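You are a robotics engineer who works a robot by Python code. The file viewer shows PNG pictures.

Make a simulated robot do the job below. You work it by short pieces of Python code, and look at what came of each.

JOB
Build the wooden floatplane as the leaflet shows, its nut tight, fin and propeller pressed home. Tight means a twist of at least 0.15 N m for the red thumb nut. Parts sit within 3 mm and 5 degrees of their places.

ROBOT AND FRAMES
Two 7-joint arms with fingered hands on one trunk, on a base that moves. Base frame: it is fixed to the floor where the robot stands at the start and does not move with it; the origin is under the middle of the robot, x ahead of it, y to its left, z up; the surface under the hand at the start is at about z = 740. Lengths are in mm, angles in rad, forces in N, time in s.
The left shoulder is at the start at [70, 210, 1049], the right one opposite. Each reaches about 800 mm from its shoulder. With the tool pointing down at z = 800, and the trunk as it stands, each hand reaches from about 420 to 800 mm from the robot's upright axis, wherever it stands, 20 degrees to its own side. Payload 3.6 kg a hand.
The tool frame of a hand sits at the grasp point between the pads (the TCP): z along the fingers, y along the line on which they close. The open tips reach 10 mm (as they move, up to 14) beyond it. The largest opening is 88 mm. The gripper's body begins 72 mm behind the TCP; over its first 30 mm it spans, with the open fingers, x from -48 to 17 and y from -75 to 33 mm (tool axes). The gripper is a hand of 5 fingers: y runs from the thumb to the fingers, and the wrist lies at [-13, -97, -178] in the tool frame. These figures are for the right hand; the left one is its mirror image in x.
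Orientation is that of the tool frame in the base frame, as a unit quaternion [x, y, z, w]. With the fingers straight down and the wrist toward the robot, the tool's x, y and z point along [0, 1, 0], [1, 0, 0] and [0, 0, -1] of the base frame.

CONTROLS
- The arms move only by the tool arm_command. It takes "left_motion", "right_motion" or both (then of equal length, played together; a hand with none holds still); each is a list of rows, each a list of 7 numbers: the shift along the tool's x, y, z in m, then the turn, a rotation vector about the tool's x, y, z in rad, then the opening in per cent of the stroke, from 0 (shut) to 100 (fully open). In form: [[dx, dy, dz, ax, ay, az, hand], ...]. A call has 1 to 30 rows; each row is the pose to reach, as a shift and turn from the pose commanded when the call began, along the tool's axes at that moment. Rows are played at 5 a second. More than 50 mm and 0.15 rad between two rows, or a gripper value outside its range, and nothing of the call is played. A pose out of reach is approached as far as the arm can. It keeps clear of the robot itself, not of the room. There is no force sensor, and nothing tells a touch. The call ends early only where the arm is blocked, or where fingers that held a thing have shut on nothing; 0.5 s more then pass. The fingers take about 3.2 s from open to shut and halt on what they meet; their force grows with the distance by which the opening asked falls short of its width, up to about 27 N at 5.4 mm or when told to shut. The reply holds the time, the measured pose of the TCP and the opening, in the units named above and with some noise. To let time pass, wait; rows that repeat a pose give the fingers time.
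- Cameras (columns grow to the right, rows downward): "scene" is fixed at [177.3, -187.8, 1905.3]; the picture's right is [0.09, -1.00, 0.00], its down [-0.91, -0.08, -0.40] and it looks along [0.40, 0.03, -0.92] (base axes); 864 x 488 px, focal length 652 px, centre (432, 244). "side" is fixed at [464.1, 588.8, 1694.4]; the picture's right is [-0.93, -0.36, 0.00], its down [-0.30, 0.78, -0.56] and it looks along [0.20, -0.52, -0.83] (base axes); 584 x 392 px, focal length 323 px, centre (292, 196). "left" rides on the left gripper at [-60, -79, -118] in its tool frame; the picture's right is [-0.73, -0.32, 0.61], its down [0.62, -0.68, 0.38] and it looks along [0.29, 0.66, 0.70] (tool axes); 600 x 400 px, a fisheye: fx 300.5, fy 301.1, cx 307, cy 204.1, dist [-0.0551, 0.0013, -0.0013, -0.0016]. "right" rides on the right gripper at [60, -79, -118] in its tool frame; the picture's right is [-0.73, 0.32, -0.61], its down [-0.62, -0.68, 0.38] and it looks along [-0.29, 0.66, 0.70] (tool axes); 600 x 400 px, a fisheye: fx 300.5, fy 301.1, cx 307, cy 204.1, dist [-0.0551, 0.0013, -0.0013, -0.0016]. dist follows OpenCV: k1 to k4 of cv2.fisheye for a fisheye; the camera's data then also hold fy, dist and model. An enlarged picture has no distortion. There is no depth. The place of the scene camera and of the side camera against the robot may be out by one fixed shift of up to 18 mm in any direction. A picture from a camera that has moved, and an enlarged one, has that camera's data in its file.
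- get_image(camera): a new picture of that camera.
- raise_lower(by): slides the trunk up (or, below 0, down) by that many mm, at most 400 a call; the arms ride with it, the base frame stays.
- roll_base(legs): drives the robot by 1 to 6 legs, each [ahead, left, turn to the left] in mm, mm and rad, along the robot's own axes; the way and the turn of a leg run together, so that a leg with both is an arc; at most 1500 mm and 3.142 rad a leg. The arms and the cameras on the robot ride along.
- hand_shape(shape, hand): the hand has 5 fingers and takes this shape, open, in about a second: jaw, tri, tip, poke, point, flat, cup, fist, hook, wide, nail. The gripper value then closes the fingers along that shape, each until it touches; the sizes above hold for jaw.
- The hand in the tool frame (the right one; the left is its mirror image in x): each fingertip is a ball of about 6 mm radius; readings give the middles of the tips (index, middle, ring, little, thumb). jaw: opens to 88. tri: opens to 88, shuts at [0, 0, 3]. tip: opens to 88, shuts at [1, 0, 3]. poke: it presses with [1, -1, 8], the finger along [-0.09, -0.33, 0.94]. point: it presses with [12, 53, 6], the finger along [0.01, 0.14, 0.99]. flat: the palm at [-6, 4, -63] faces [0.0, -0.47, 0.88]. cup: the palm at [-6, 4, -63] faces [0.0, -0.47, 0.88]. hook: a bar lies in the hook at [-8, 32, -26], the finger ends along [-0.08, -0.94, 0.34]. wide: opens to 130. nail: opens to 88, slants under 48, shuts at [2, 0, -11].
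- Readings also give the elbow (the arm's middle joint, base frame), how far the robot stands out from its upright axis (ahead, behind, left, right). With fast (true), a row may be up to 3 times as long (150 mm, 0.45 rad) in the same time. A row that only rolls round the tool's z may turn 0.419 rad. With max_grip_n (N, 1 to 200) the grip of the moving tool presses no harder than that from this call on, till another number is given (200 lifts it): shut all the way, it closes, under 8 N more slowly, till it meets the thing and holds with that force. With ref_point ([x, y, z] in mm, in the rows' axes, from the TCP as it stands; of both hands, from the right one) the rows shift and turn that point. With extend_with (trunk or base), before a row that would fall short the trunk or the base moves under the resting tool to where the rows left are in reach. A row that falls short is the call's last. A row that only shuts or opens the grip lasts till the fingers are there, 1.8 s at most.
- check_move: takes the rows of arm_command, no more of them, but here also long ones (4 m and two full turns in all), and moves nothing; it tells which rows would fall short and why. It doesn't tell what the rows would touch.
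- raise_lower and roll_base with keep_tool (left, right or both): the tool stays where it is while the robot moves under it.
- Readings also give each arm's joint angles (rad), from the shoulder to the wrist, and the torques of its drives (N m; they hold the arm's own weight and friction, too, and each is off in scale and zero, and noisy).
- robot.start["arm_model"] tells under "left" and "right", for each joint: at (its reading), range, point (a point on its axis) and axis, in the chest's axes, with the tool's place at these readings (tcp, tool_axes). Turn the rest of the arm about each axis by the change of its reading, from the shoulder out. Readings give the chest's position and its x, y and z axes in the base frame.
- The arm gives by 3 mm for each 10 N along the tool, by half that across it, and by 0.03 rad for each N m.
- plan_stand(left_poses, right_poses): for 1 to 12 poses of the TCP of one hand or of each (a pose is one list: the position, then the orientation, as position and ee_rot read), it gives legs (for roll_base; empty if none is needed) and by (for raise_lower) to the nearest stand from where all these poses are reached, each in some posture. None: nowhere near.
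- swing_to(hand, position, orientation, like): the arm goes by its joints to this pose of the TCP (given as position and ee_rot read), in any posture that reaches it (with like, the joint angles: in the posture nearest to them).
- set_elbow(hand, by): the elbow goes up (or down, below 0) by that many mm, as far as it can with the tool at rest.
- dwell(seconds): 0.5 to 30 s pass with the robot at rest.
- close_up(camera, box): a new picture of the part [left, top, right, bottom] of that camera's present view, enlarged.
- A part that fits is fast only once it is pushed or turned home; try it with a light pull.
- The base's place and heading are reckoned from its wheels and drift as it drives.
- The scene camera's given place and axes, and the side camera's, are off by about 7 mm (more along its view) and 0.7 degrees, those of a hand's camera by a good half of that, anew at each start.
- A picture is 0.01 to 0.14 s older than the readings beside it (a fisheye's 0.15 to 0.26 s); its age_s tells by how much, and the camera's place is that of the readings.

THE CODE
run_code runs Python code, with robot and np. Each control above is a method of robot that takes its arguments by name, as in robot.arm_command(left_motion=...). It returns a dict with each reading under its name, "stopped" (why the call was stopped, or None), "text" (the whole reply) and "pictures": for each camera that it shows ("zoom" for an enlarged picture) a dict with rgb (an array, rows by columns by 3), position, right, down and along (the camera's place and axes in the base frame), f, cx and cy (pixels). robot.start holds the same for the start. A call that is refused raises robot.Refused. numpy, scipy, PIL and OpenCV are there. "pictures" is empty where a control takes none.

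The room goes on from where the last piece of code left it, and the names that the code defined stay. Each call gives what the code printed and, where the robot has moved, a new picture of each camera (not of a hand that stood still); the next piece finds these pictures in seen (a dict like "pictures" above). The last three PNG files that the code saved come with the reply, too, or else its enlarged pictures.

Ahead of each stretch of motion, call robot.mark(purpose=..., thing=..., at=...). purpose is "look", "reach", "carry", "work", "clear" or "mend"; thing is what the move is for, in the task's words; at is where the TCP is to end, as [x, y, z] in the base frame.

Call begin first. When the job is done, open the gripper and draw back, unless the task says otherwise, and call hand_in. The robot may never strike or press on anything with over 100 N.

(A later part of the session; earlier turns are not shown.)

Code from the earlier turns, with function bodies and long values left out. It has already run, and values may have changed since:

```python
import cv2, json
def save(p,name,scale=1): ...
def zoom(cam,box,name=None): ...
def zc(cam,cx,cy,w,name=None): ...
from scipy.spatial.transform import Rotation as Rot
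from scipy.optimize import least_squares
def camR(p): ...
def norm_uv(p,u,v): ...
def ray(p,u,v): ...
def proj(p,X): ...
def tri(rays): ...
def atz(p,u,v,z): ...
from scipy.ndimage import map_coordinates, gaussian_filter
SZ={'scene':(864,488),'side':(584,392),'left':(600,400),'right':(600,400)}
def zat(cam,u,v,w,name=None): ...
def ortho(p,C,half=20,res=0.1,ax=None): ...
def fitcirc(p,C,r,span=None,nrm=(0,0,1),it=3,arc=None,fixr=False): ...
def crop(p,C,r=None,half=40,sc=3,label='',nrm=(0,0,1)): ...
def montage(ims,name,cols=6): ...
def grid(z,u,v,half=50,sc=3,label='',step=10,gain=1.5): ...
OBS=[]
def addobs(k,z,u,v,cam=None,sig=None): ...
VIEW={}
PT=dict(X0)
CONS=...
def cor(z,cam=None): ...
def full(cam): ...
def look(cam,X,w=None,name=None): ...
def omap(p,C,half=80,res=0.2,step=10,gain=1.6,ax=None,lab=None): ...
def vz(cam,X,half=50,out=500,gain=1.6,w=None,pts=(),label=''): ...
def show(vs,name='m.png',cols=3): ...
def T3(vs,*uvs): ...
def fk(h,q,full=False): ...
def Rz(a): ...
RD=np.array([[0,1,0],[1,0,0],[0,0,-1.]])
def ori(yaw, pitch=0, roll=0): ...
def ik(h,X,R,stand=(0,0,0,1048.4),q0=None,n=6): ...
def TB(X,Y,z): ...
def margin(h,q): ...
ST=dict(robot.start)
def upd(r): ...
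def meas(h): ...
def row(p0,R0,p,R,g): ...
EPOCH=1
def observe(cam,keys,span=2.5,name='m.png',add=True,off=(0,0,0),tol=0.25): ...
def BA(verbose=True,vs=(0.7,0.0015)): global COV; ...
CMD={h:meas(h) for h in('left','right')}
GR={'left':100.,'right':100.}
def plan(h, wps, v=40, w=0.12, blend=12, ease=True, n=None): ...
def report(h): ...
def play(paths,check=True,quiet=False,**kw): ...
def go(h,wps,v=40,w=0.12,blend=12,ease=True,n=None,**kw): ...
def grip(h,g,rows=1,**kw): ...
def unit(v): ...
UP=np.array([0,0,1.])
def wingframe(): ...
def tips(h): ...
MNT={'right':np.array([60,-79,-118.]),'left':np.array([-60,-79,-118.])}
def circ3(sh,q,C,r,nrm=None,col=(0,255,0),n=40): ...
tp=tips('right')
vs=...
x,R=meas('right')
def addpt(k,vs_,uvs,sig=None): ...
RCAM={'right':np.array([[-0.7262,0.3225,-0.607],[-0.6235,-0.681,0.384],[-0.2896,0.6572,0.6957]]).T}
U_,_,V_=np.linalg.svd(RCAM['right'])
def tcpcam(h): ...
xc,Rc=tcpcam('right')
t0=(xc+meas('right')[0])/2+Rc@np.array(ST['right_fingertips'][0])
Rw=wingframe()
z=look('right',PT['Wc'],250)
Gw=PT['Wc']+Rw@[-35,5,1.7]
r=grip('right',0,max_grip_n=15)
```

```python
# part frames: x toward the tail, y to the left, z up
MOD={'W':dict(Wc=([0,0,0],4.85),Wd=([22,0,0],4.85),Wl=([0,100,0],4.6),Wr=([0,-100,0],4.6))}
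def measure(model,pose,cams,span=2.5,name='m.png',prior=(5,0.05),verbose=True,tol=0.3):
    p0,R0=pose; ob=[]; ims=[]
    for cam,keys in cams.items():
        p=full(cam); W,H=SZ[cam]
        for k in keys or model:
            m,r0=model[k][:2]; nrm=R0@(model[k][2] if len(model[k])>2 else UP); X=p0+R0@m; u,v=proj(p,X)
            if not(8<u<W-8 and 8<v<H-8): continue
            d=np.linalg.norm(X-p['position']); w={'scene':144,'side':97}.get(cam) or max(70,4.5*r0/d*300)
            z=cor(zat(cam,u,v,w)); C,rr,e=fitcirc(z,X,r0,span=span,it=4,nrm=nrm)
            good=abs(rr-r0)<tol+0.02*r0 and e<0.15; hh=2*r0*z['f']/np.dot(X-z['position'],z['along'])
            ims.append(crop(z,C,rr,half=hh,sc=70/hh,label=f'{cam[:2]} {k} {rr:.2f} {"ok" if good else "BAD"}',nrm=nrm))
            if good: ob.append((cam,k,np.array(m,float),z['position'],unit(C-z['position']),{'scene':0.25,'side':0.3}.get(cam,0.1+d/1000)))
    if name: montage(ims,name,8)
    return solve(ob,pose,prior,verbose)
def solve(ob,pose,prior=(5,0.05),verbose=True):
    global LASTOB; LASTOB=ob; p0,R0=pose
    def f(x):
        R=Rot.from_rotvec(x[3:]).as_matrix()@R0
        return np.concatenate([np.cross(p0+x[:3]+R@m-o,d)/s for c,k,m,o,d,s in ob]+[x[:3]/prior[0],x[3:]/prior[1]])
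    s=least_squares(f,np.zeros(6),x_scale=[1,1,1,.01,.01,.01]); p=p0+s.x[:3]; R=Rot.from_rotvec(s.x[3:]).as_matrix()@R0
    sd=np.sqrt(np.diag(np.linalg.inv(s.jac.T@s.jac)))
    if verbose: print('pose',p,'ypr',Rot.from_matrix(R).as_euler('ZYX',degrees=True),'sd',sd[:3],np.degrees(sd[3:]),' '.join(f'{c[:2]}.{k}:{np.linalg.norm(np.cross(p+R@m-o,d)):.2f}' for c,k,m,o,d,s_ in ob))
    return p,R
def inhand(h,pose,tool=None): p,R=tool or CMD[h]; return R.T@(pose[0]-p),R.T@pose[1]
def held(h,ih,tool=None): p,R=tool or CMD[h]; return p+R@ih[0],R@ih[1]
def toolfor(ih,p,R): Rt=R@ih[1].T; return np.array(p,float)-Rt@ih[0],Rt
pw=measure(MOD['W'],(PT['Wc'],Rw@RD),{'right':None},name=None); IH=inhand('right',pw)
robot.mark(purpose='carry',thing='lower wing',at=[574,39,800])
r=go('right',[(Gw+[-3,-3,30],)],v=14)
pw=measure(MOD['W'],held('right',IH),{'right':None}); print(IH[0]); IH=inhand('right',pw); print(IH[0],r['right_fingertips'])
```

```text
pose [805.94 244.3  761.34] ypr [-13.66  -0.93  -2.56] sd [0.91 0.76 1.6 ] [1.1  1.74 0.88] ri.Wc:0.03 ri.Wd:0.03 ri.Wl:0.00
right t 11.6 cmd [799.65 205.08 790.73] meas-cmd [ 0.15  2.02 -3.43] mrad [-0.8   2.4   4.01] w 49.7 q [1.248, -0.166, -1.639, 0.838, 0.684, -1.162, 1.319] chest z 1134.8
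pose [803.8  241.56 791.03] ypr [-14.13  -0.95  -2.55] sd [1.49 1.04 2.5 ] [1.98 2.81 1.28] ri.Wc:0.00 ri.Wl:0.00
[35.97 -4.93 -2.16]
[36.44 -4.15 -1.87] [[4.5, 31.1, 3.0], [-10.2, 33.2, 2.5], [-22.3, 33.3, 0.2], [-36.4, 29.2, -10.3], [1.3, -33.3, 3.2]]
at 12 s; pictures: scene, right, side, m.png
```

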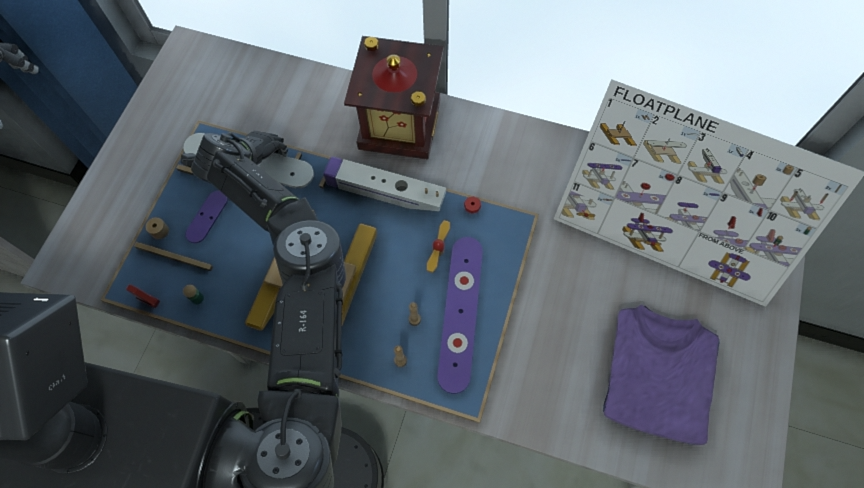

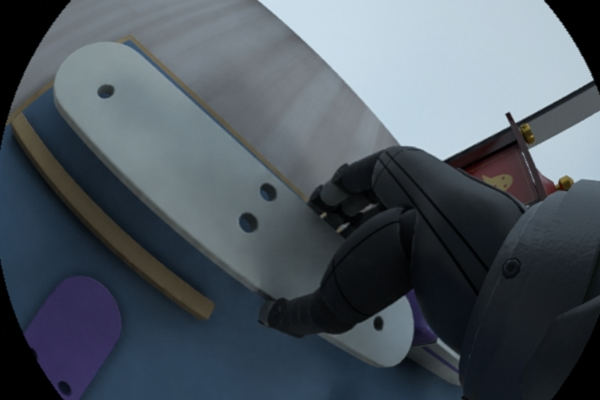

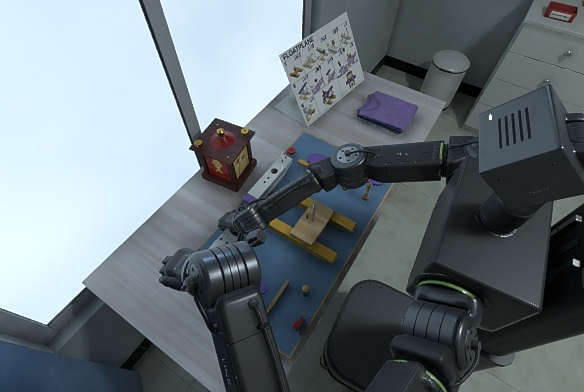

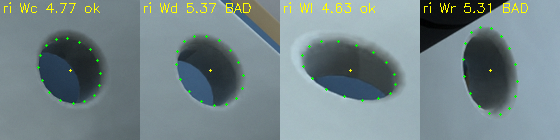

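```python
def fitcirc(p,C,r,span=2.5,nrm=(0,0,1),it=2,arc=None,fixr=False,dr=0.25):
    C=np.array(C,float); nrm=unit(nrm); e1=unit(-np.cross(nrm,[0,1,0]) if abs(nrm[1])<.9 else np.cross(nrm,[1,0,0])); e2=np.cross(nrm,e1)
    res=0.1 if r<8 else 0.15; half=r+span+2; im=ortho(p,C,half,res,(e1,e2)).astype(np.float32); n=im.shape[0]
    im=cv2.GaussianBlur(np.log(im+15),(0,0),1.2); gx=cv2.Sobel(im,-1,1,0);gy=cv2.Sobel(im,-1,0,1)
    an=np.linspace(0,2*np.pi,60,endpoint=False) if arc is None else np.linspace(arc[0],arc[1],50); ca,sa=np.cos(an),np.sin(an)
    g=np.arange(-span,span+.01,res); best=(-1,)
    for rr in ([r] if fixr else [r-dr,r,r+dr]):
        U=np.rint((g[None,:,None]+rr*ca)/res+n/2-.5).astype(int);V=np.rint((g[:,None,None]+rr*sa)/res+n/2-.5).astype(int)
        S=np.sqrt(np.linalg.norm(gx[V,U]*ca[:,None]+gy[V,U]*sa[:,None],axis=-1)).mean(-1); i,j=np.unravel_index(S.argmax(),S.shape)
        if S[i,j]>best[0]: best=(S[i,j],g[j],g[i],rr)
    q=np.array(best[1:])
    for k in range(2):
        rr=q[2]+np.linspace(-.5,.5,41); U=(q[0]+rr*ca[:,None])/res+n/2-.5;V=(q[1]+rr*sa[:,None])/res+n/2-.5
        G=np.stack([map_coordinates(gx[...,c],[V,U],order=3)*ca[:,None]+map_coordinates(gy[...,c],[V,U],order=3)*sa[:,None] for c in range(3)],-1)
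        j=np.linalg.norm(G,axis=-1).argmax(1); pts=q[:2]+np.c_[ca,sa]*rr[j][:,None]
        s=least_squares(lambda x:np.hypot(*(pts-x[:2]).T)-(r if fixr else x[2]),q,loss='cauchy',f_scale=0.1); q=s.x
    return C+q[0]*e1+q[1]*e2,q[2],np.median(np.abs(s.fun))
pw=measure(MOD['W'],held('right',IH),{'right':None},name=None); IH=inhand('right',pw)
d=PT['D']-PT['B']; YAW=np.degrees(np.arctan2(d[1],d[0])); print(YAW)
pt,Rt=toolfor(IH,PT['B']+Rz(YAW)@[38,0,8+14],Rz(YAW)); Rt=ori(YAW+1); print(pt)
r=go('right',[([pt[0]+70,pt[1]+45,pt[2]-5],Rt),(pt,Rt)],v=35,blend=25)
pw=measure(MOD['W'],held('right',IH),{'right':None,'side':None,'left':None,'scene':None},name='a.png')
vs=[vz(c,PT[k],12,300,w=70 if c in('left','right') else None,pts=[PT[k]]) for k in('B','D') for c in('right','side','left','scene')]; show(vs,'b.png',4)
```

```text
pose [804.28 241.28 790.26] ypr [-13.74  -1.23  -2.03] sd [0.21 0.2  0.29] [0.36 1.07 0.17] ri.Wc:0.02 ri.Wd:0.01 ri.Wl:0.01 ri.Wr:0.01
-12.55471446152721
[610.12  29.75 917.  ]
right t 14.3 cmd [610.12  29.75 917.  ] meas-cmd [-0.12  1.15 -1.2 ] mrad [-4.36 -0.98 -3.72] w 49.6 q [1.957, 0.632, -2.133, 2.272, 0.916, -1.246, 1.88] chest z 1134.4
pose [611.46  64.81 919.38] ypr [-11.69  -3.83   0.82] sd [0.14 0.14 0.22] [0.24 0.93 0.11] ri.Wc:1.24 ri.Wd:1.09 ri.Wl:0.34 ri.Wr:0.53 si.Wc:1.49 si.Wd:1.25 si.Wl:0.90 le.Wl:2.16 sc.Wl:0.96
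at 14 s; pictures: scene, right, side, a.png, b.png
```

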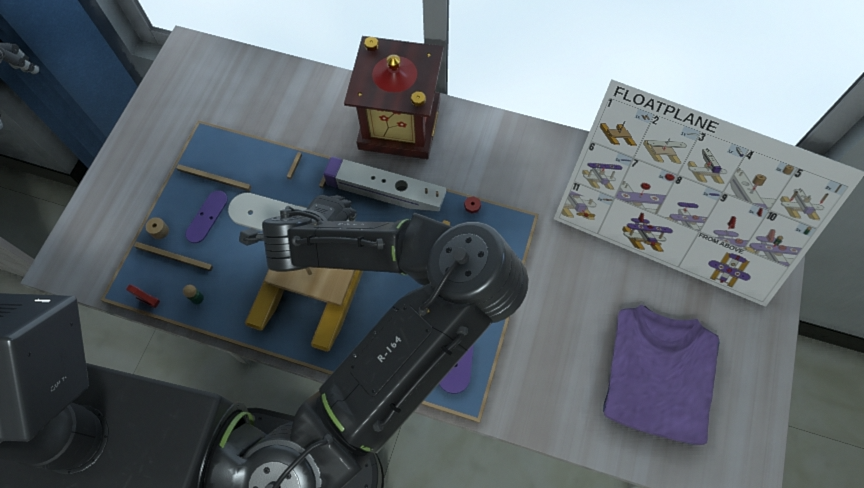

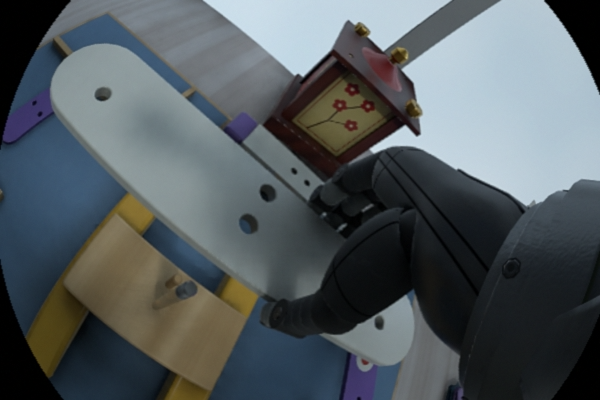

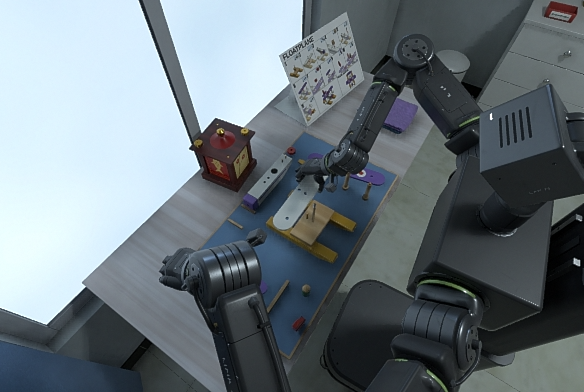

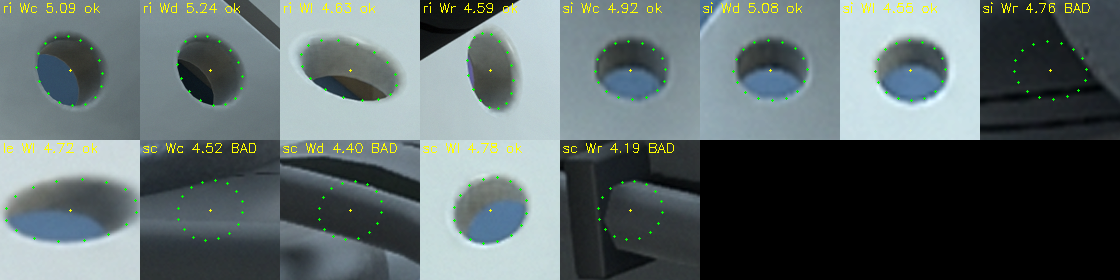

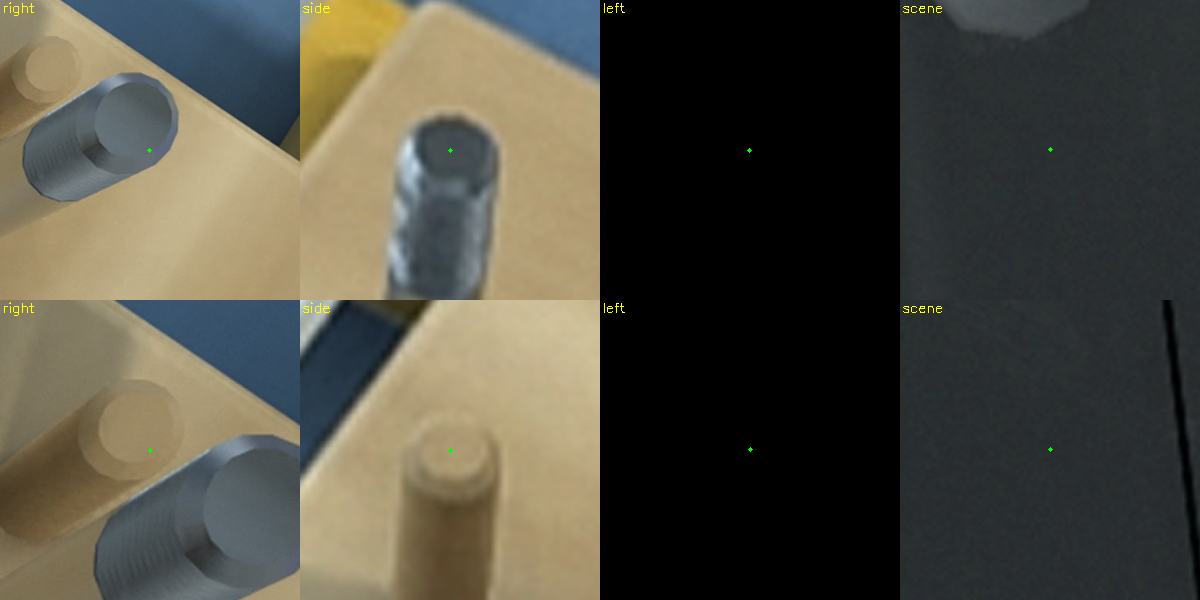

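```python
addpt('B',[vs[0]],[(134,120)]); addpt('D',[vs[4]],[(136,125)])
observe('right',['Fb','Fd','T1','T2'],span=4,name='b.png')
BA(['B','D','Fb','Fd','T1','T2'],vs=(1.0,0.002))
for v in VIEW: print(v,VIEW[v])
pw=measure(MOD['W'],pw,{'right':None,'side':['Wc','Wd','Wl'],'left':['Wl'],'scene':['Wl']},name='a.png',span=3.5)
print(tcpcam('right')[0],CMD['right'][0], held('right',IH)[0])
```

```text
right Fb [0.18 1.72 0.  ] 4.73 0.02 True
right Fd [0.29 1.8  0.  ] 4.71 0.02 True
right T1 [ 0.36 -0.91  0.  ] 3.51 0.05 True
right T2 [ 0.43 -0.78  0.  ] 3.5 0.07 True
cost 22.7 obs 98 epochs [[ 2.03  1.86 -0.44]]
scene [ 8.16  3.5  -6.53 -6.72 -9.69  7.57] +- [3.18 2.79 3.54 2.12 2.21 2.75]
side [  4.04 -11.44  -3.7    2.62   5.15   5.69] +- [2.67 2.8  2.91 2.65 2.41 2.36]
left [-0.47  4.24  2.28 -0.34 -2.66  5.18] +- [1.62 1.66 1.96 2.44 2.31 2.94]
right [ 1.41 -1.41 -3.72  3.19  4.04  0.94] +- [1.24 1.2  1.87 2.45 2.36 2.52]
B [577.72  75.08 896.12] +- [1.37 1.37 1.57] sc0.26 si0.06 ri0.14 le0.09 ri0.03
D [599.47  70.2  821.96] +- [1.35 1.37 1.61] sc0.22 si0.20 ri0.17 le0.17 ri0.06
Fb [785.49 -16.76 790.9 ] +- [1.38 1.39 1.66] sc0.05 si0.08 ri0.09 ri0.08 ri0.03
Fd [780.47 -38.31 790.89] +- [1.41 1.42 1.66] sc0.05 si0.14 ri0.08 ri0.11 ri0.03
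T1 [699.17 318.92 753.3 ] +- [1.29 1.23 1.66] sc0.05 si0.04 le0.07 le0.08 ri0.02 ri0.02
T2 [692.01 298.02 753.29] +- [1.29 1.23 1.66] sc0.04 si0.04 le0.07 le0.02 ri0.08
('left', np.float64(388.3), np.float64(265.7), np.float64(1181.9)) [ 0.25  0.4  -0.31 -0.01 -0.07  0.47]
('right', np.float64(421.7), np.float64(-132.9), np.float64(1115.0)) [ 0.25 -0.26  0.25 -0.42  0.29 -0.22]
('left', np.float64(590.9), np.float64(403.3), np.float64(1266.9)) [-0.58  0.34  0.72 -0.46 -1.1   0.39]
('right', np.float64(569.8), np.float64(2.9), np.float64(1201.1)) [-1.3  -1.25  0.84  0.24  1.34 -1.26]
('right', np.float64(738.6), np.float64(286.7), np.float64(911.8)) [-0.19  0.21 -0.28 -0.7   0.26  0.18]
('left', np.float64(593.1), np.float64(405.4), np.float64(1266.4)) [ 0.25 -0.16 -0.21  0.41  0.73 -0.09]
('right', np.float64(543.4), np.float64(106.5), np.float64(1031.6)) [ 1.54  1.03 -1.15  1.42 -1.27  1.47]
pose [611.15  64.6  920.4 ] ypr [-12.    -2.31   0.38] sd [0.14 0.14 0.23] [0.25 0.92 0.12] ri.Wc:0.18 ri.Wd:0.04 ri.Wl:0.17 ri.Wr:0.11 si.Wc:0.12 si.Wd:0.11 si.Wl:0.21 sc.Wl:0.18
[608.51  31.04 913.99] [610.12  29.75 917.  ] [613.84  66.04 918.09]
at 14 s; pictures: b.png, a.png
```

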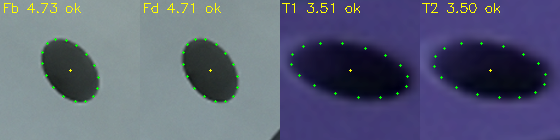

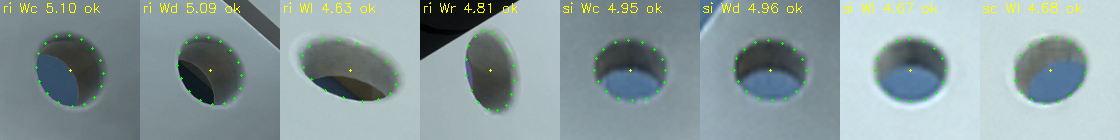

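```python
BA.__defaults__=(True,(1.0,0.002))
YAW=-12.8
def ypr(y,p,r): return Rot.from_euler('ZYX',[y,p,r],degrees=True).as_matrix()
IH=inhand('right',(pw[0],ypr(-12.0,-1.6,0.38)))
pt,Rt=toolfor(IH,PT['B']+[0,0,8+2.5],Rz(YAW))
r=go('right',[(pt+[3,0,8],Rt),(pt,Rt)],v=14,blend=4)
pw=measure(MOD['W'],held('right',IH),{'side':['Wc','Wd','Wl'],'scene':['Wl']},name='a.png',prior=(1.5,0.006))
print(PT['B'],tcpcam('right')[0]-CMD['right'][0])
```

```text
right t 15.7 cmd [576.1   40.25 903.28] meas-cmd [ 0.8   1.45 -0.08] mrad [-1.04 -1.53  0.36] w 49.4 q [1.986, 0.578, -2.192, 2.361, 0.913, -1.265, 2.018] chest z 1134.3
pose [578.82  74.93 908.23] ypr [-13.04  -0.01   0.02] sd [0.21 0.2  0.41] [0.26 0.34 0.16] si.Wc:0.17 si.Wd:0.08 si.Wl:0.12 sc.Wl:0.12
[577.72  75.08 896.12] [-0.16  0.03 -0.92]
at 16 s; pictures: scene, right, side, a.png
```

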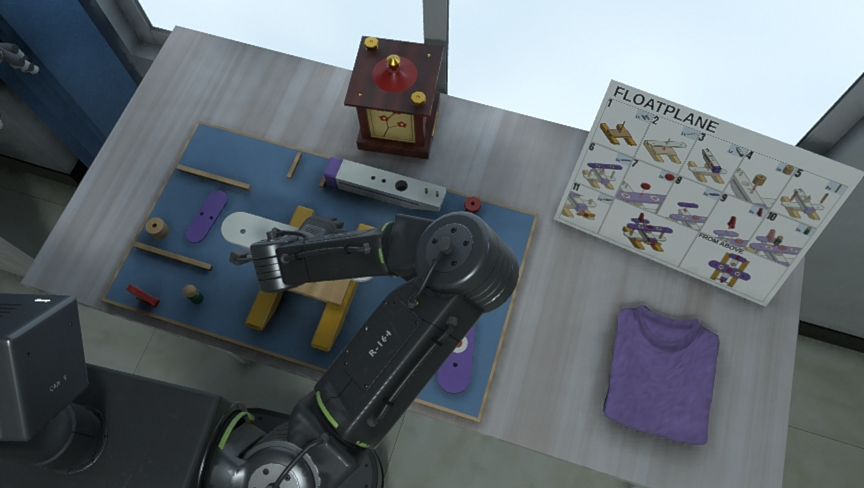

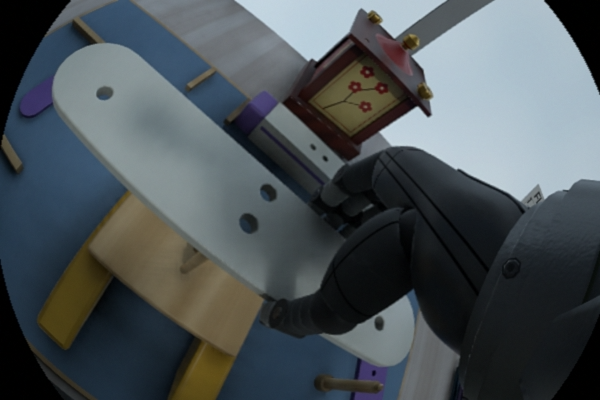

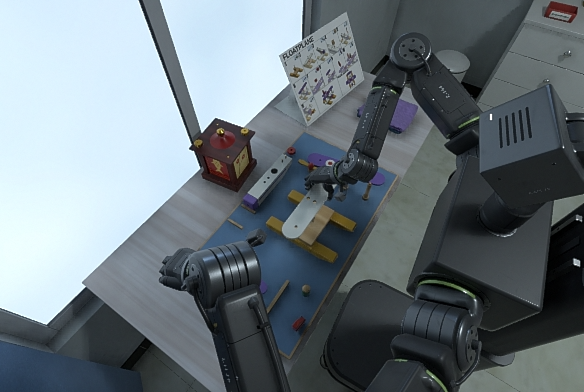

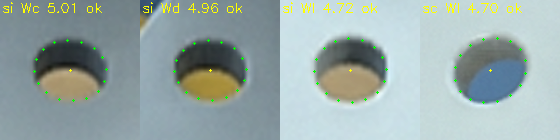

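```python
def rel(h,d): return CMD[h][0]+np.array(d,float)
r=go('right',[(rel('right',[-1.0,0.1,-1.5]),),(rel('right',[-1.0,0.1,-15]),)],v=4,blend=0)
pw=measure(MOD['W'],(pw[0]+[-1,0,-15],pw[1]),{'side':['Wd','Wl'],'scene':['Wl']},name=None,prior=(1.5,0.006))
vs=[vz(c,PT['B'],15,400,w=90 if c in('left','right') else None,pts=[PT['B']]) for c in('right','side')]; show(vs,'b.png',4)
```

```text
right t 17.2 cmd [575.1   40.35 888.28] meas-cmd [0.1  2.05 0.02] mrad [-3.55  1.58  0.39] w 49.4 q [1.944, 0.567, -2.208, 2.351, 0.867, -1.269, 2.037] chest z 1134.3
pose [577.66  74.89 893.61] ypr [-13.    -0.04  -0.05] sd [0.27 0.21 0.47] [0.27 0.34 0.18] si.Wd:0.09 si.Wl:0.10 sc.Wl:0.03
at 17 s; pictures: scene, right, side, b.png
```

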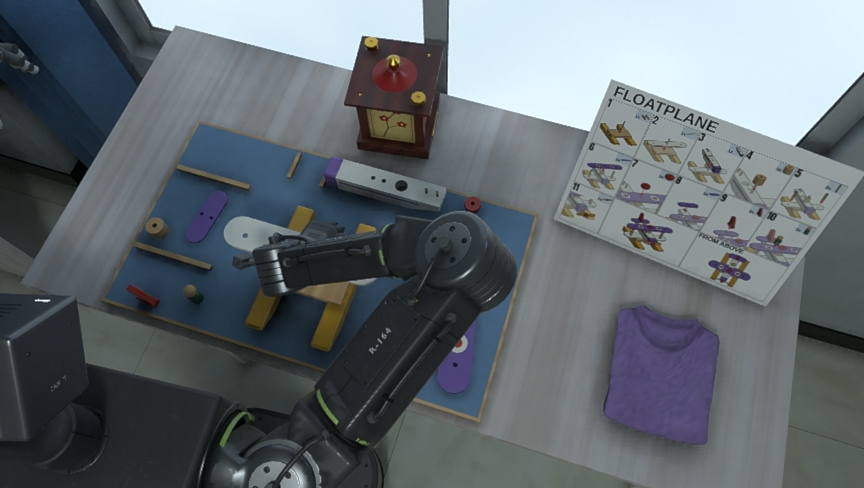

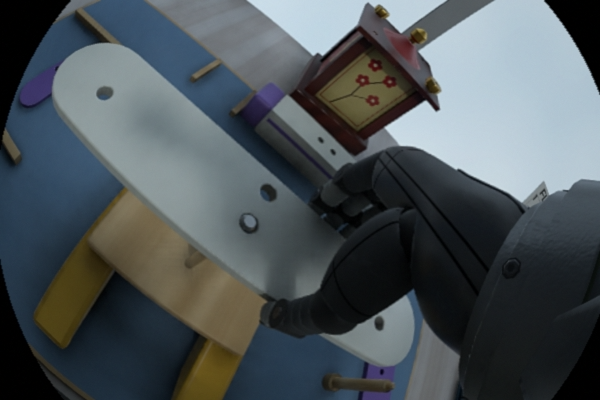

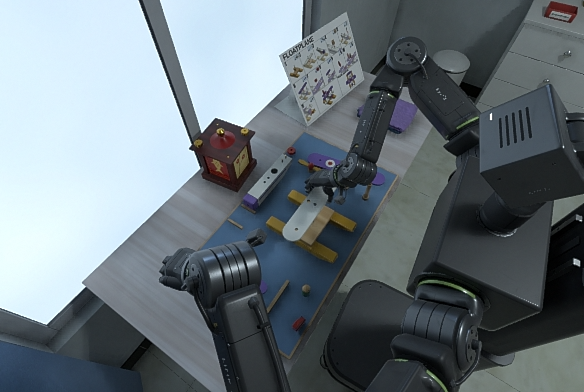

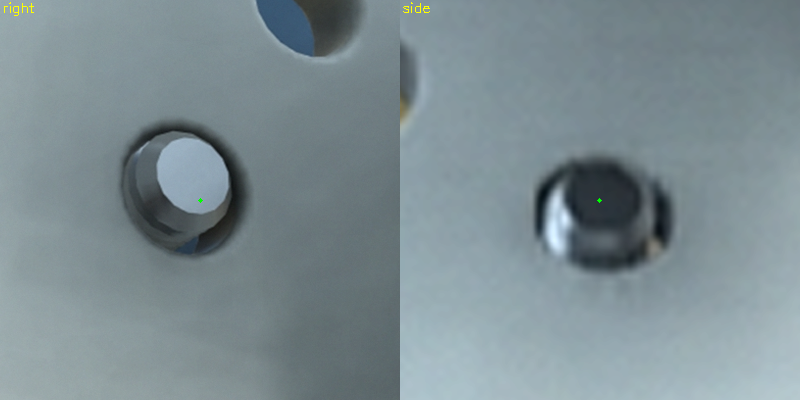

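```python
def steps(h,ds,g=None,R=None,**kw):
    p,Rc=CMD[h]; return play({h:[(p+(np.array(d,float) if np.ndim(d) else UP*d),Rc if R is None else R,GR[h] if g is None else g) for d in ds]},**kw)
r=steps('right',[-6,-19,-34,-48,-57,-62,-66,-70,-75])
pw=measure(MOD['W'],(pw[0]+[0,0,-75],pw[1]),{'side':['Wl'],'scene':['Wl']},name=None,prior=(1.5,0.004))
vs=[vz(c,PT['D'],25,400,w=120 if c in('left','right') else None,pts=[PT['D']]) for c in('right','side')]+[vz('side',PT['B'],15,400,pts=[PT['B']])]; show(vs,'b.png',4)
```

```text
right t 19.4 cmd [575.1   40.35 813.28] meas-cmd [ 1.2   2.15 -0.68] mrad [-3.51  1.59  3.21] w 49.3 q [1.74, 0.511, -2.29, 2.251, 0.639, -1.26, 2.131] chest z 1134.3
pose [578.15  75.24 817.78] ypr [-13.01  -0.04  -0.09] sd [0.44 0.22 0.59] [0.22 0.23 0.22] si.Wl:0.16 sc.Wl:0.10
at 19 s; pictures: scene, right, side, b.png
```

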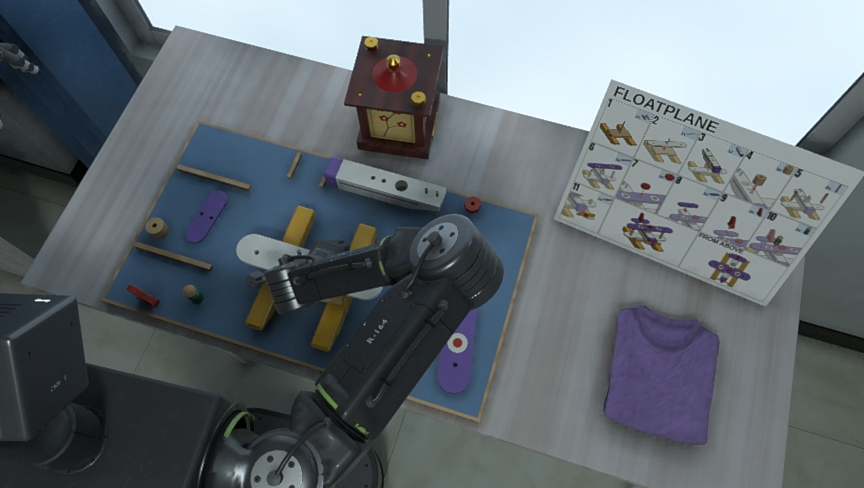

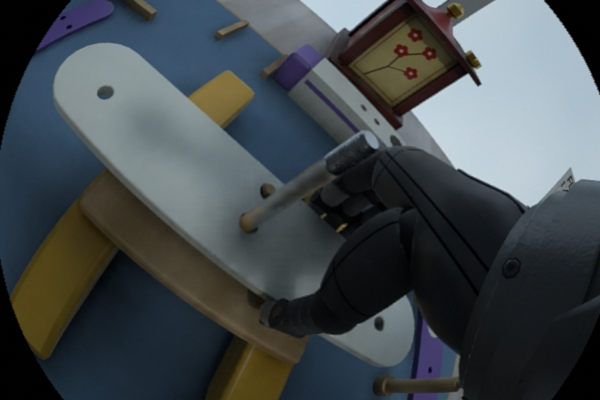

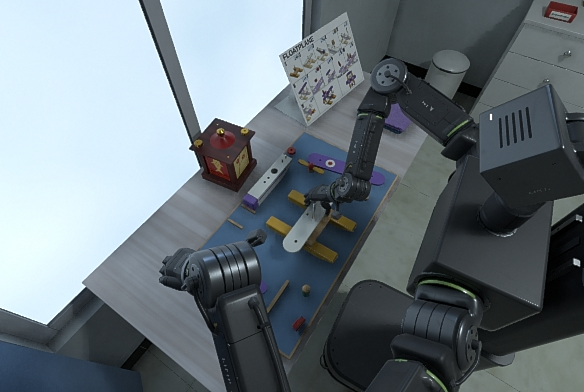

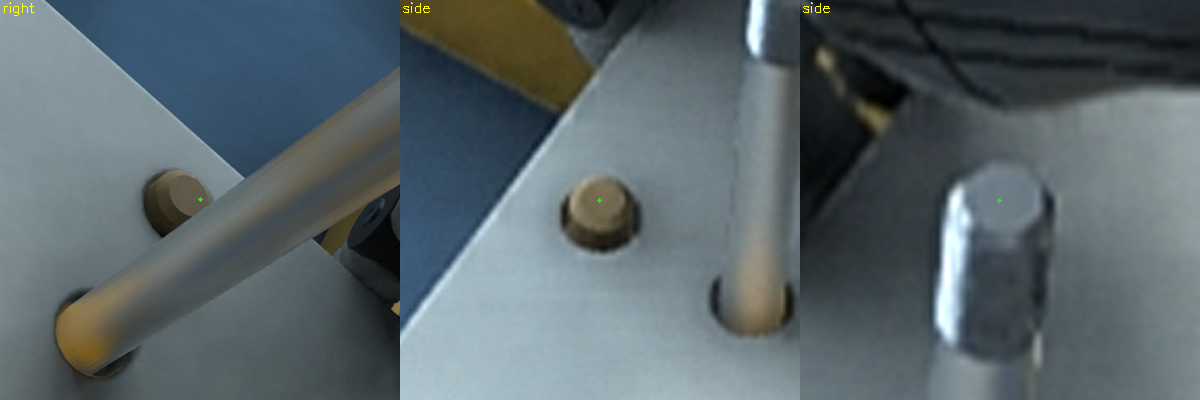

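```python
r=steps('right',[-5,-11,-14.5],quiet=True)
robot.mark(purpose='clear',thing='lower wing',at=list(rel('right',[0,0,60])))
r=grip('right',80)
d=PT['Fc']-PT['Fb']; fy=np.degrees(np.arctan2(d[1],d[0])); d=PT['P2']-PT['Fb']; print(fy,np.degrees(np.arctan2(d[1],d[0])))
Rf=Rz(fy); Gf=PT['Fb']+Rf@[35,0,-15]
print({k:Rf.T@(PT[k]-PT['Fb']) for k in('Fd','Fc','P1','P2')})
robot.mark(purpose='reach',thing='fuselage',at=list(Gf))
r=go('right',[(rel('right',[-1,-6,55]),),(Gf+[-10,3,85],ori(fy+90),74),(Gf+[0,0,38],)],v=35,blend=14)
observe('right',['Fb','Fd','Fc'],span=4,name='b.png')
BA(['Fb','Fd','Fc'])
pw=measure(MOD['W'],(PT['B']+[0,0,-96],Rz(YAW)),{'side':['Wl','Wr'],'scene':['Wl','Wr']},name='a.png',prior=(2.5,0.02))
```

```text
right t 22.0 cmd [575.1   40.35 798.78] meas-cmd [-1.4   1.35  0.32] mrad [-0.13  6.9   0.34] w 70.9 q [1.712, 0.496, -2.314, 2.225, 0.607, -1.241, 2.152] chest z 1135.7
-103.10982322296617 -102.95331125476771
{'Fd': array([22.12, -0.  , -0.  ]), 'Fc': array([58.33, -0.  , -0.01]), 'P1': array([109.59,   0.19,  15.27]), 'P2': array([131.67,   0.36,  15.21])}
right t 24.8 cmd [777.55 -50.85 813.9 ] meas-cmd [-1.25  0.55  0.5 ] mrad [-5.29  3.45  5.  ] w 64.8 q [1.655, 0.513, -2.171, 1.457, 0.953, -0.789, 1.456] chest z 1133.2
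right Fb [-0.42  3.2   0.  ] 4.8 0.0 True
right Fd [-0.4   3.17  0.  ] 4.8 0.02 True
right Fc [-0.33  3.23  0.  ] 12.75 0.05 True
cost 25.5 obs 101 epochs [[ 1.72  1.36 -0.58]]
scene [  8.67   2.9   -4.67  -6.87 -10.69   7.28] +- [3.18 2.76 3.38 2.07 2.19 2.64]
side [  4.2  -12.19  -2.5    1.76   4.68   5.18] +- [2.61 2.77 2.82 2.6  2.32 2.31]
left [-0.08  3.76  2.31 -1.06 -3.16  5.32] +- [1.59 1.61 1.94 2.43 2.28 2.85]
right [ 1.89 -1.39 -3.25  3.49  3.22  0.97] +- [1.22 1.15 1.83 2.37 2.34 2.47]
Fb [785.56 -16.11 791.06] +- [1.35 1.34 1.64] sc0.04 si0.04 ri0.09 ri0.12 ri0.05 ri0.03
Fc [772.38 -72.88 791.05] +- [1.41 1.44 1.64] sc0.03 si0.22 ri0.08 le0.06 ri0.04 ri0.01
Fd [780.55 -37.66 791.06] +- [1.37 1.37 1.64] sc0.06 si0.14 ri0.09 ri0.11 ri0.01 ri0.01
pose [578.05  75.34 800.3 ] ypr [-12.8   0.    0. ] sd [2.5 2.5 2.5] [1.15 1.15 1.15]
at 25 s; pictures: scene, right, side, b.png, a.png
```

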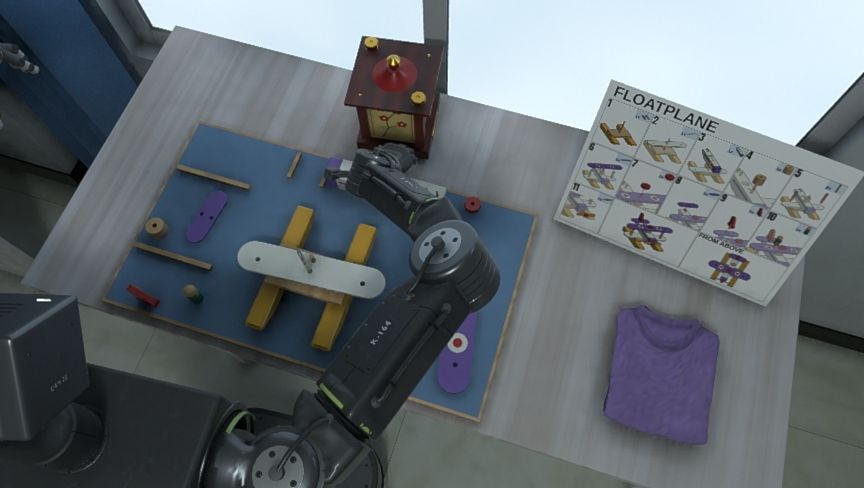

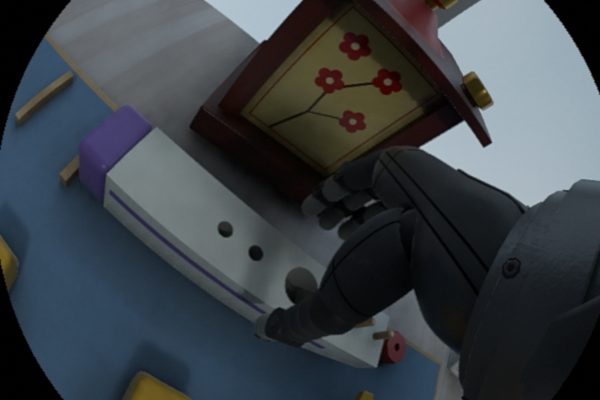

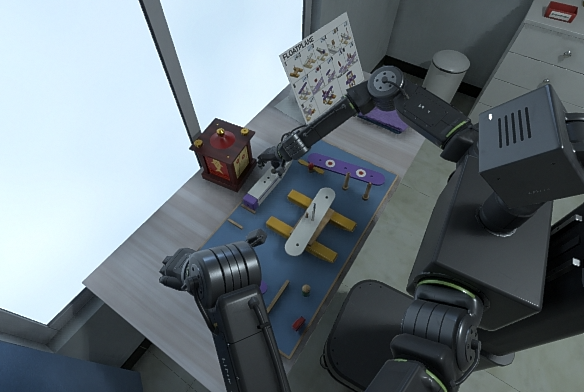

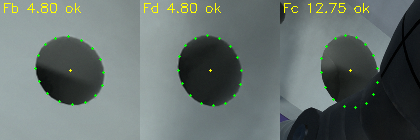

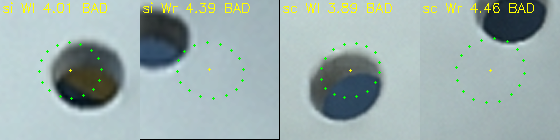

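```python
pw=measure(MOD['W'],(PT['B']+[0,0,-96],Rz(YAW+3)),{'side':['Wl','Wr'],'scene':['Wl','Wr']},name='a.png',prior=(5,0.05),span=6)
vs=[vz(c,PT[k],12,300,pts=[PT[k]]) for k in('B','D') for c in('side','scene')]; show(vs,'b.png',4)
C=np.array([580,75,792.])
montage([omap(look('scene',C,300),C,160,0.4,20),omap(look('side',C,150),C,160,0.4,20)],'c.png',2)
```

```text
pose [578.56  74.84 800.54] ypr [-9.26 -0.    0.25] sd [0.16 0.15 0.35] [0.52 2.83 0.09] si.Wl:0.28 si.Wr:0.17 sc.Wl:0.23 sc.Wr:0.30
at 25 s; pictures: a.png, b.png, c.png
```

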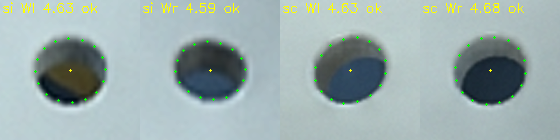

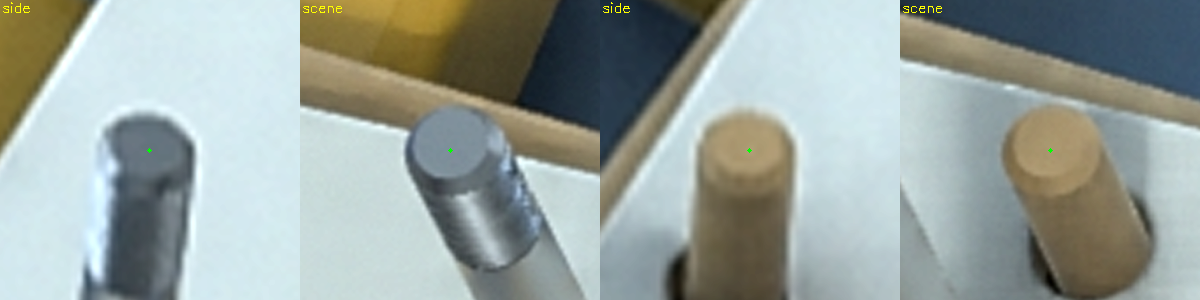

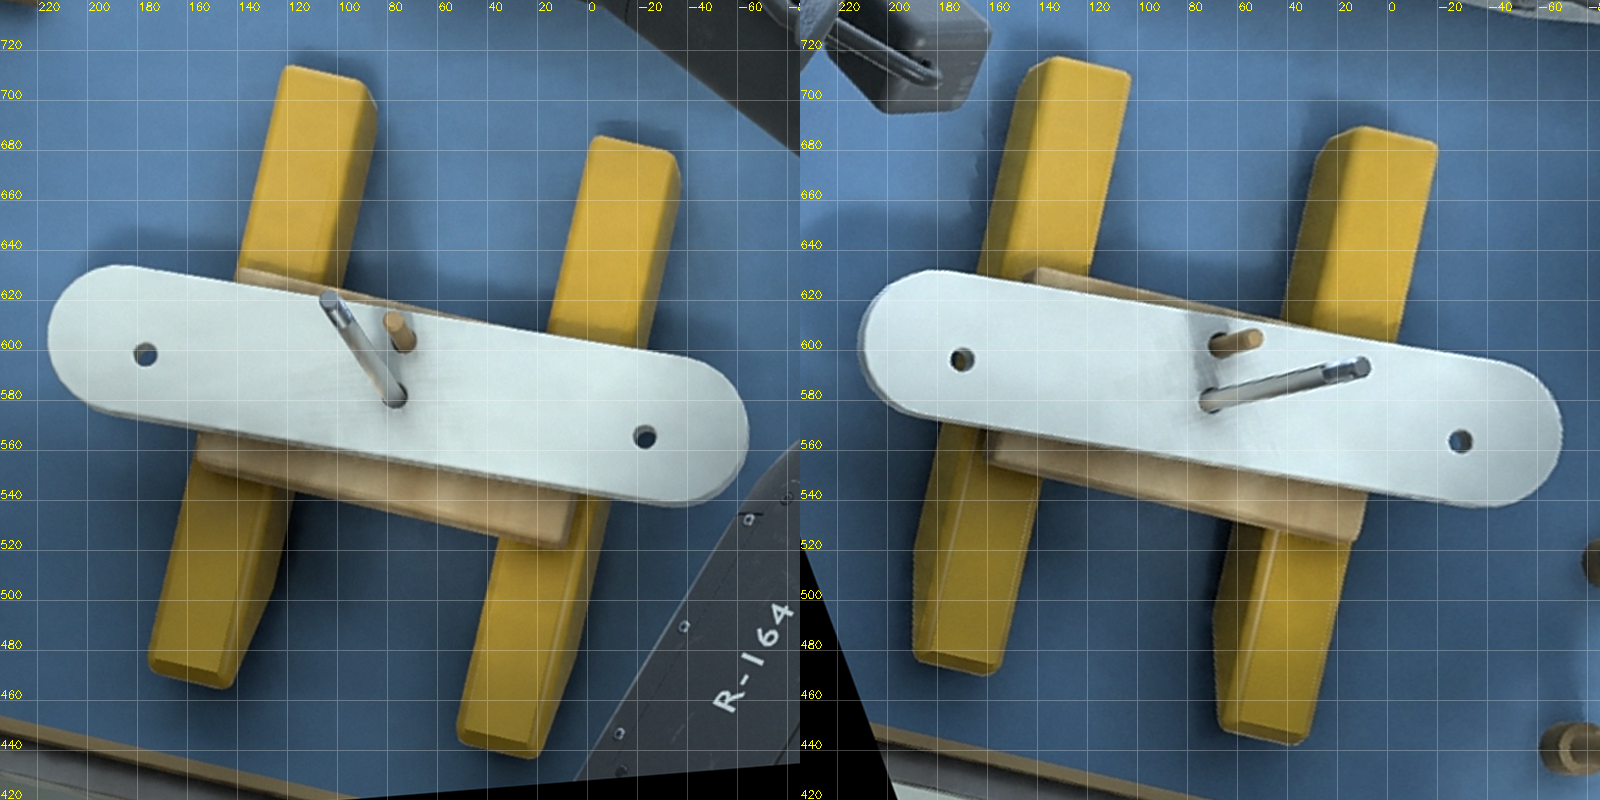

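```python
RL=ori(-45); th=np.array(ST['left_fingertips'][4])
Wl=pw[0]+pw[1]@[0,100,0]; Tc=Wl+pw[1]@[-24-5.5,0,-4.5]; Pc=Tc-RL@th; ax=Rz(YAW)[:,0]; print(Pc)
robot.mark(purpose='mend',thing='lower wing',at=list(Pc+5.6*ax))
r=go('left',[(Pc-6*ax+[0,8,70],RL),(Pc-6*ax+[0,0,16],)],v=42,blend=14)
observe('left',['T1','T2','S'],span=4,name='b.png',add=False)
PT['Wl2']=Wl; PT['Wr2']=pw[0]+pw[1]@[0,-100,0]
tp=tips('left'); vs=[vz('left',tp[4],40,w=200),vz('scene',tp[4],40),vz('side',tp[0],40),vz('left',PT['B'],10,w=70,pts=[PT['B']]),vz('left',PT['D'],10,w=70,pts=[PT['D']]),vz('left',Wl,10,w=70,pts=[Wl])]
for v in vs[:3]:
    for t in tp: circ3(v['show'],v,t,5.5)
show(vs)
```

```text
[601.25 142.87 797.08]
left t 28.6 cmd [595.4  144.2  813.08] meas-cmd [0.9  1.   0.12] mrad [-2.61  1.08 -1.36] w 87.6 q [1.588, 0.511, -2.098, 2.117, 0.572, -0.888, 1.421] chest z 1134.2
at 29 s; pictures: scene, left, side, m.png
```

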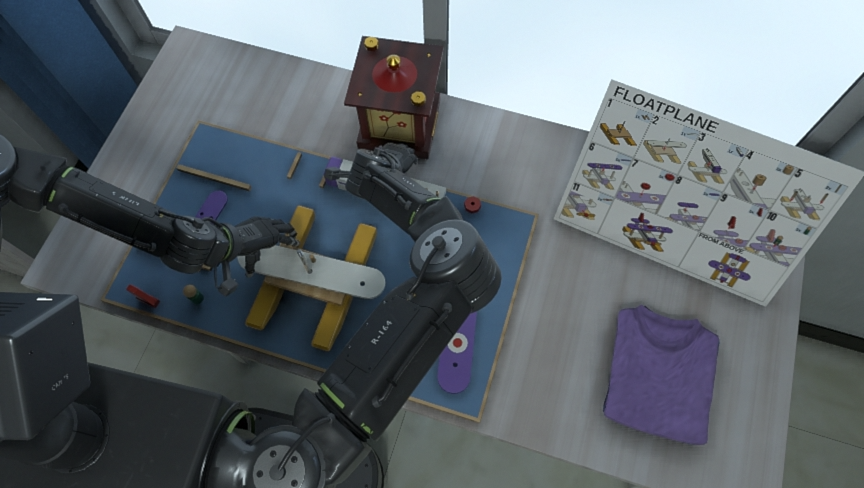

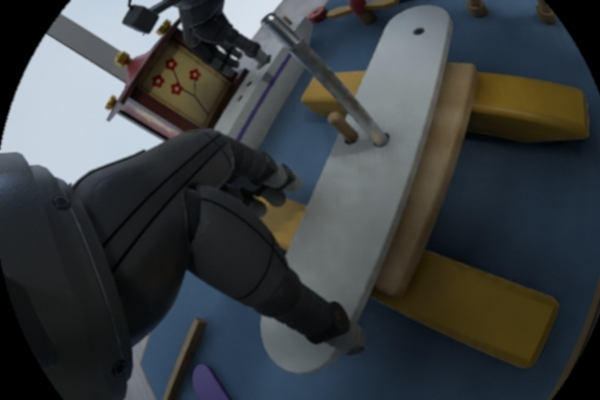

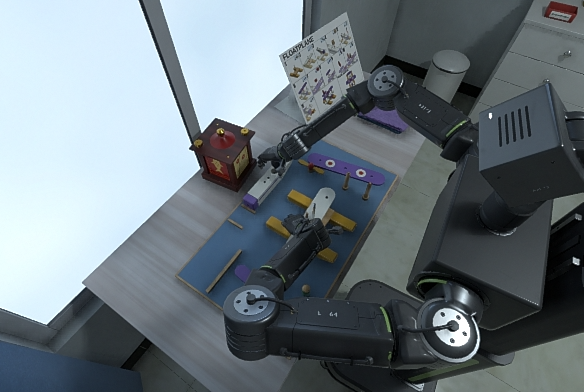

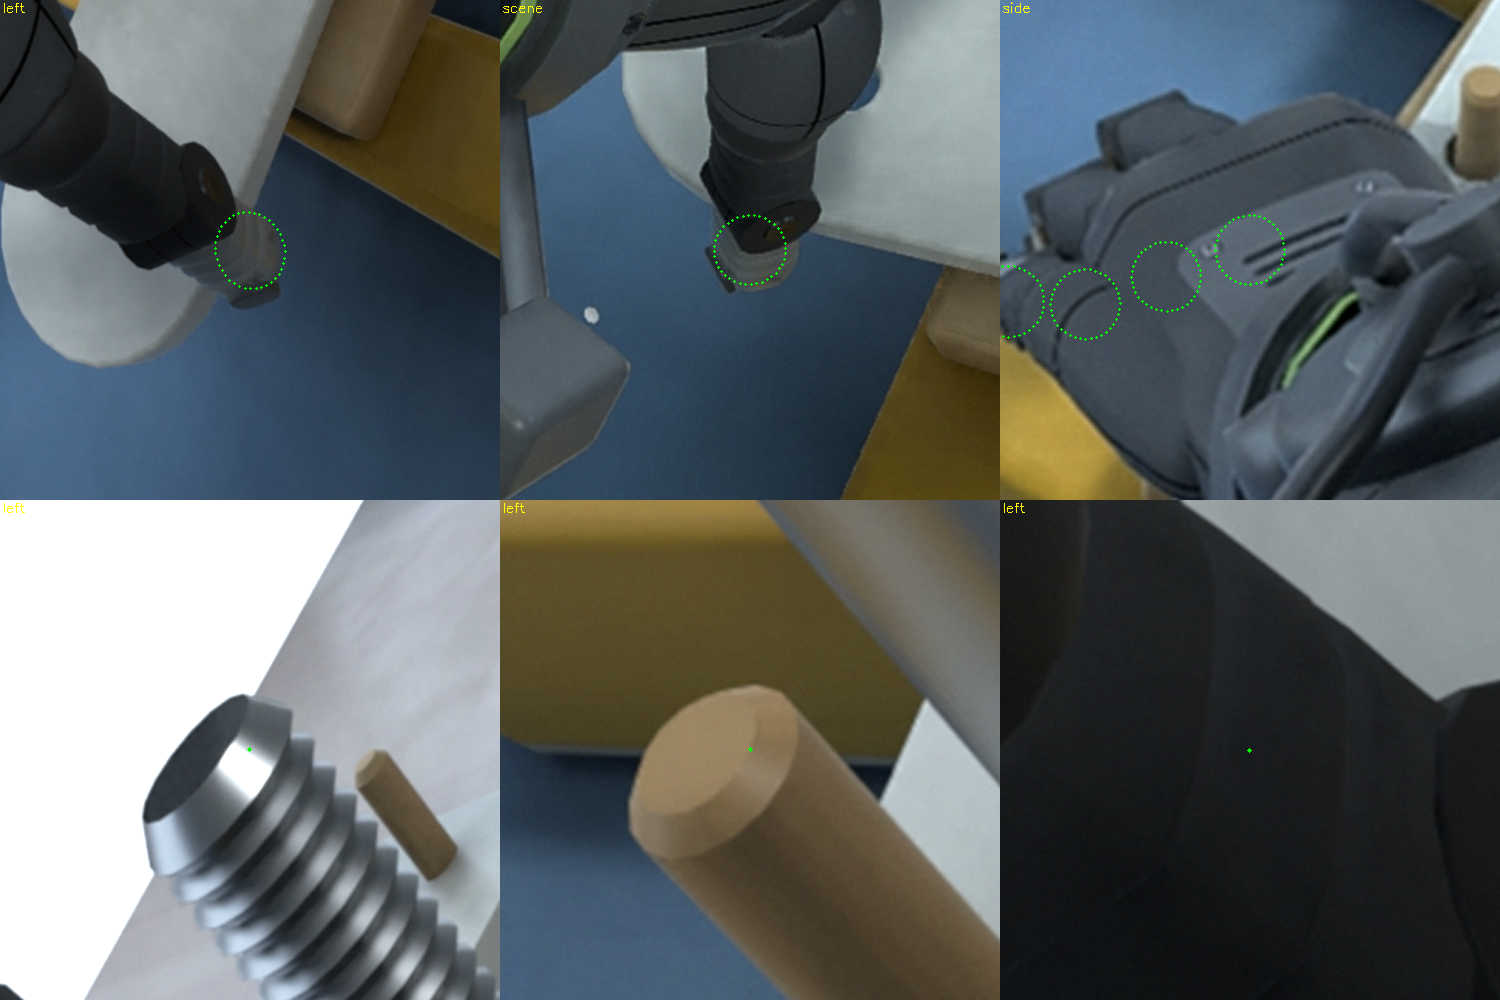

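```python
addpt('B',[vs[3]],[(196,259)]); addpt('D',[vs[4]],[(196,255)])
r=steps('left',[[0,0,-6],[0,0,-13],-15*UP+2*ax,-15*UP+6*ax,-15*UP+9*ax,-15*UP+10.5*ax])
def wing2(y0):
    ob=[]
    p=measure(MOD['W'],(PT['B']+[0,0,-95.8],Rz(y0)),{'side':['Wr'],'scene':['Wr']},name='a.png',prior=(0.4,0.05),span=4); return p
pw=wing2(-12.3)
```

```text
left t 30.1 cmd [605.64 141.88 798.08] meas-cmd [ 1.16  1.52 -0.78] mrad [-3.38  2.93  3.11] w 88.1 q [1.574, 0.489, -2.121, 2.058, 0.557, -0.846, 1.426] chest z 1132.9
pose [577.93  74.83 800.49] ypr [-12.46   0.     0.27] sd [0.39 0.2  0.4 ] [0.71 2.8  0.26] si.Wr:0.27 sc.Wr:0.23
at 30 s; pictures: scene, left, side, a.png
```

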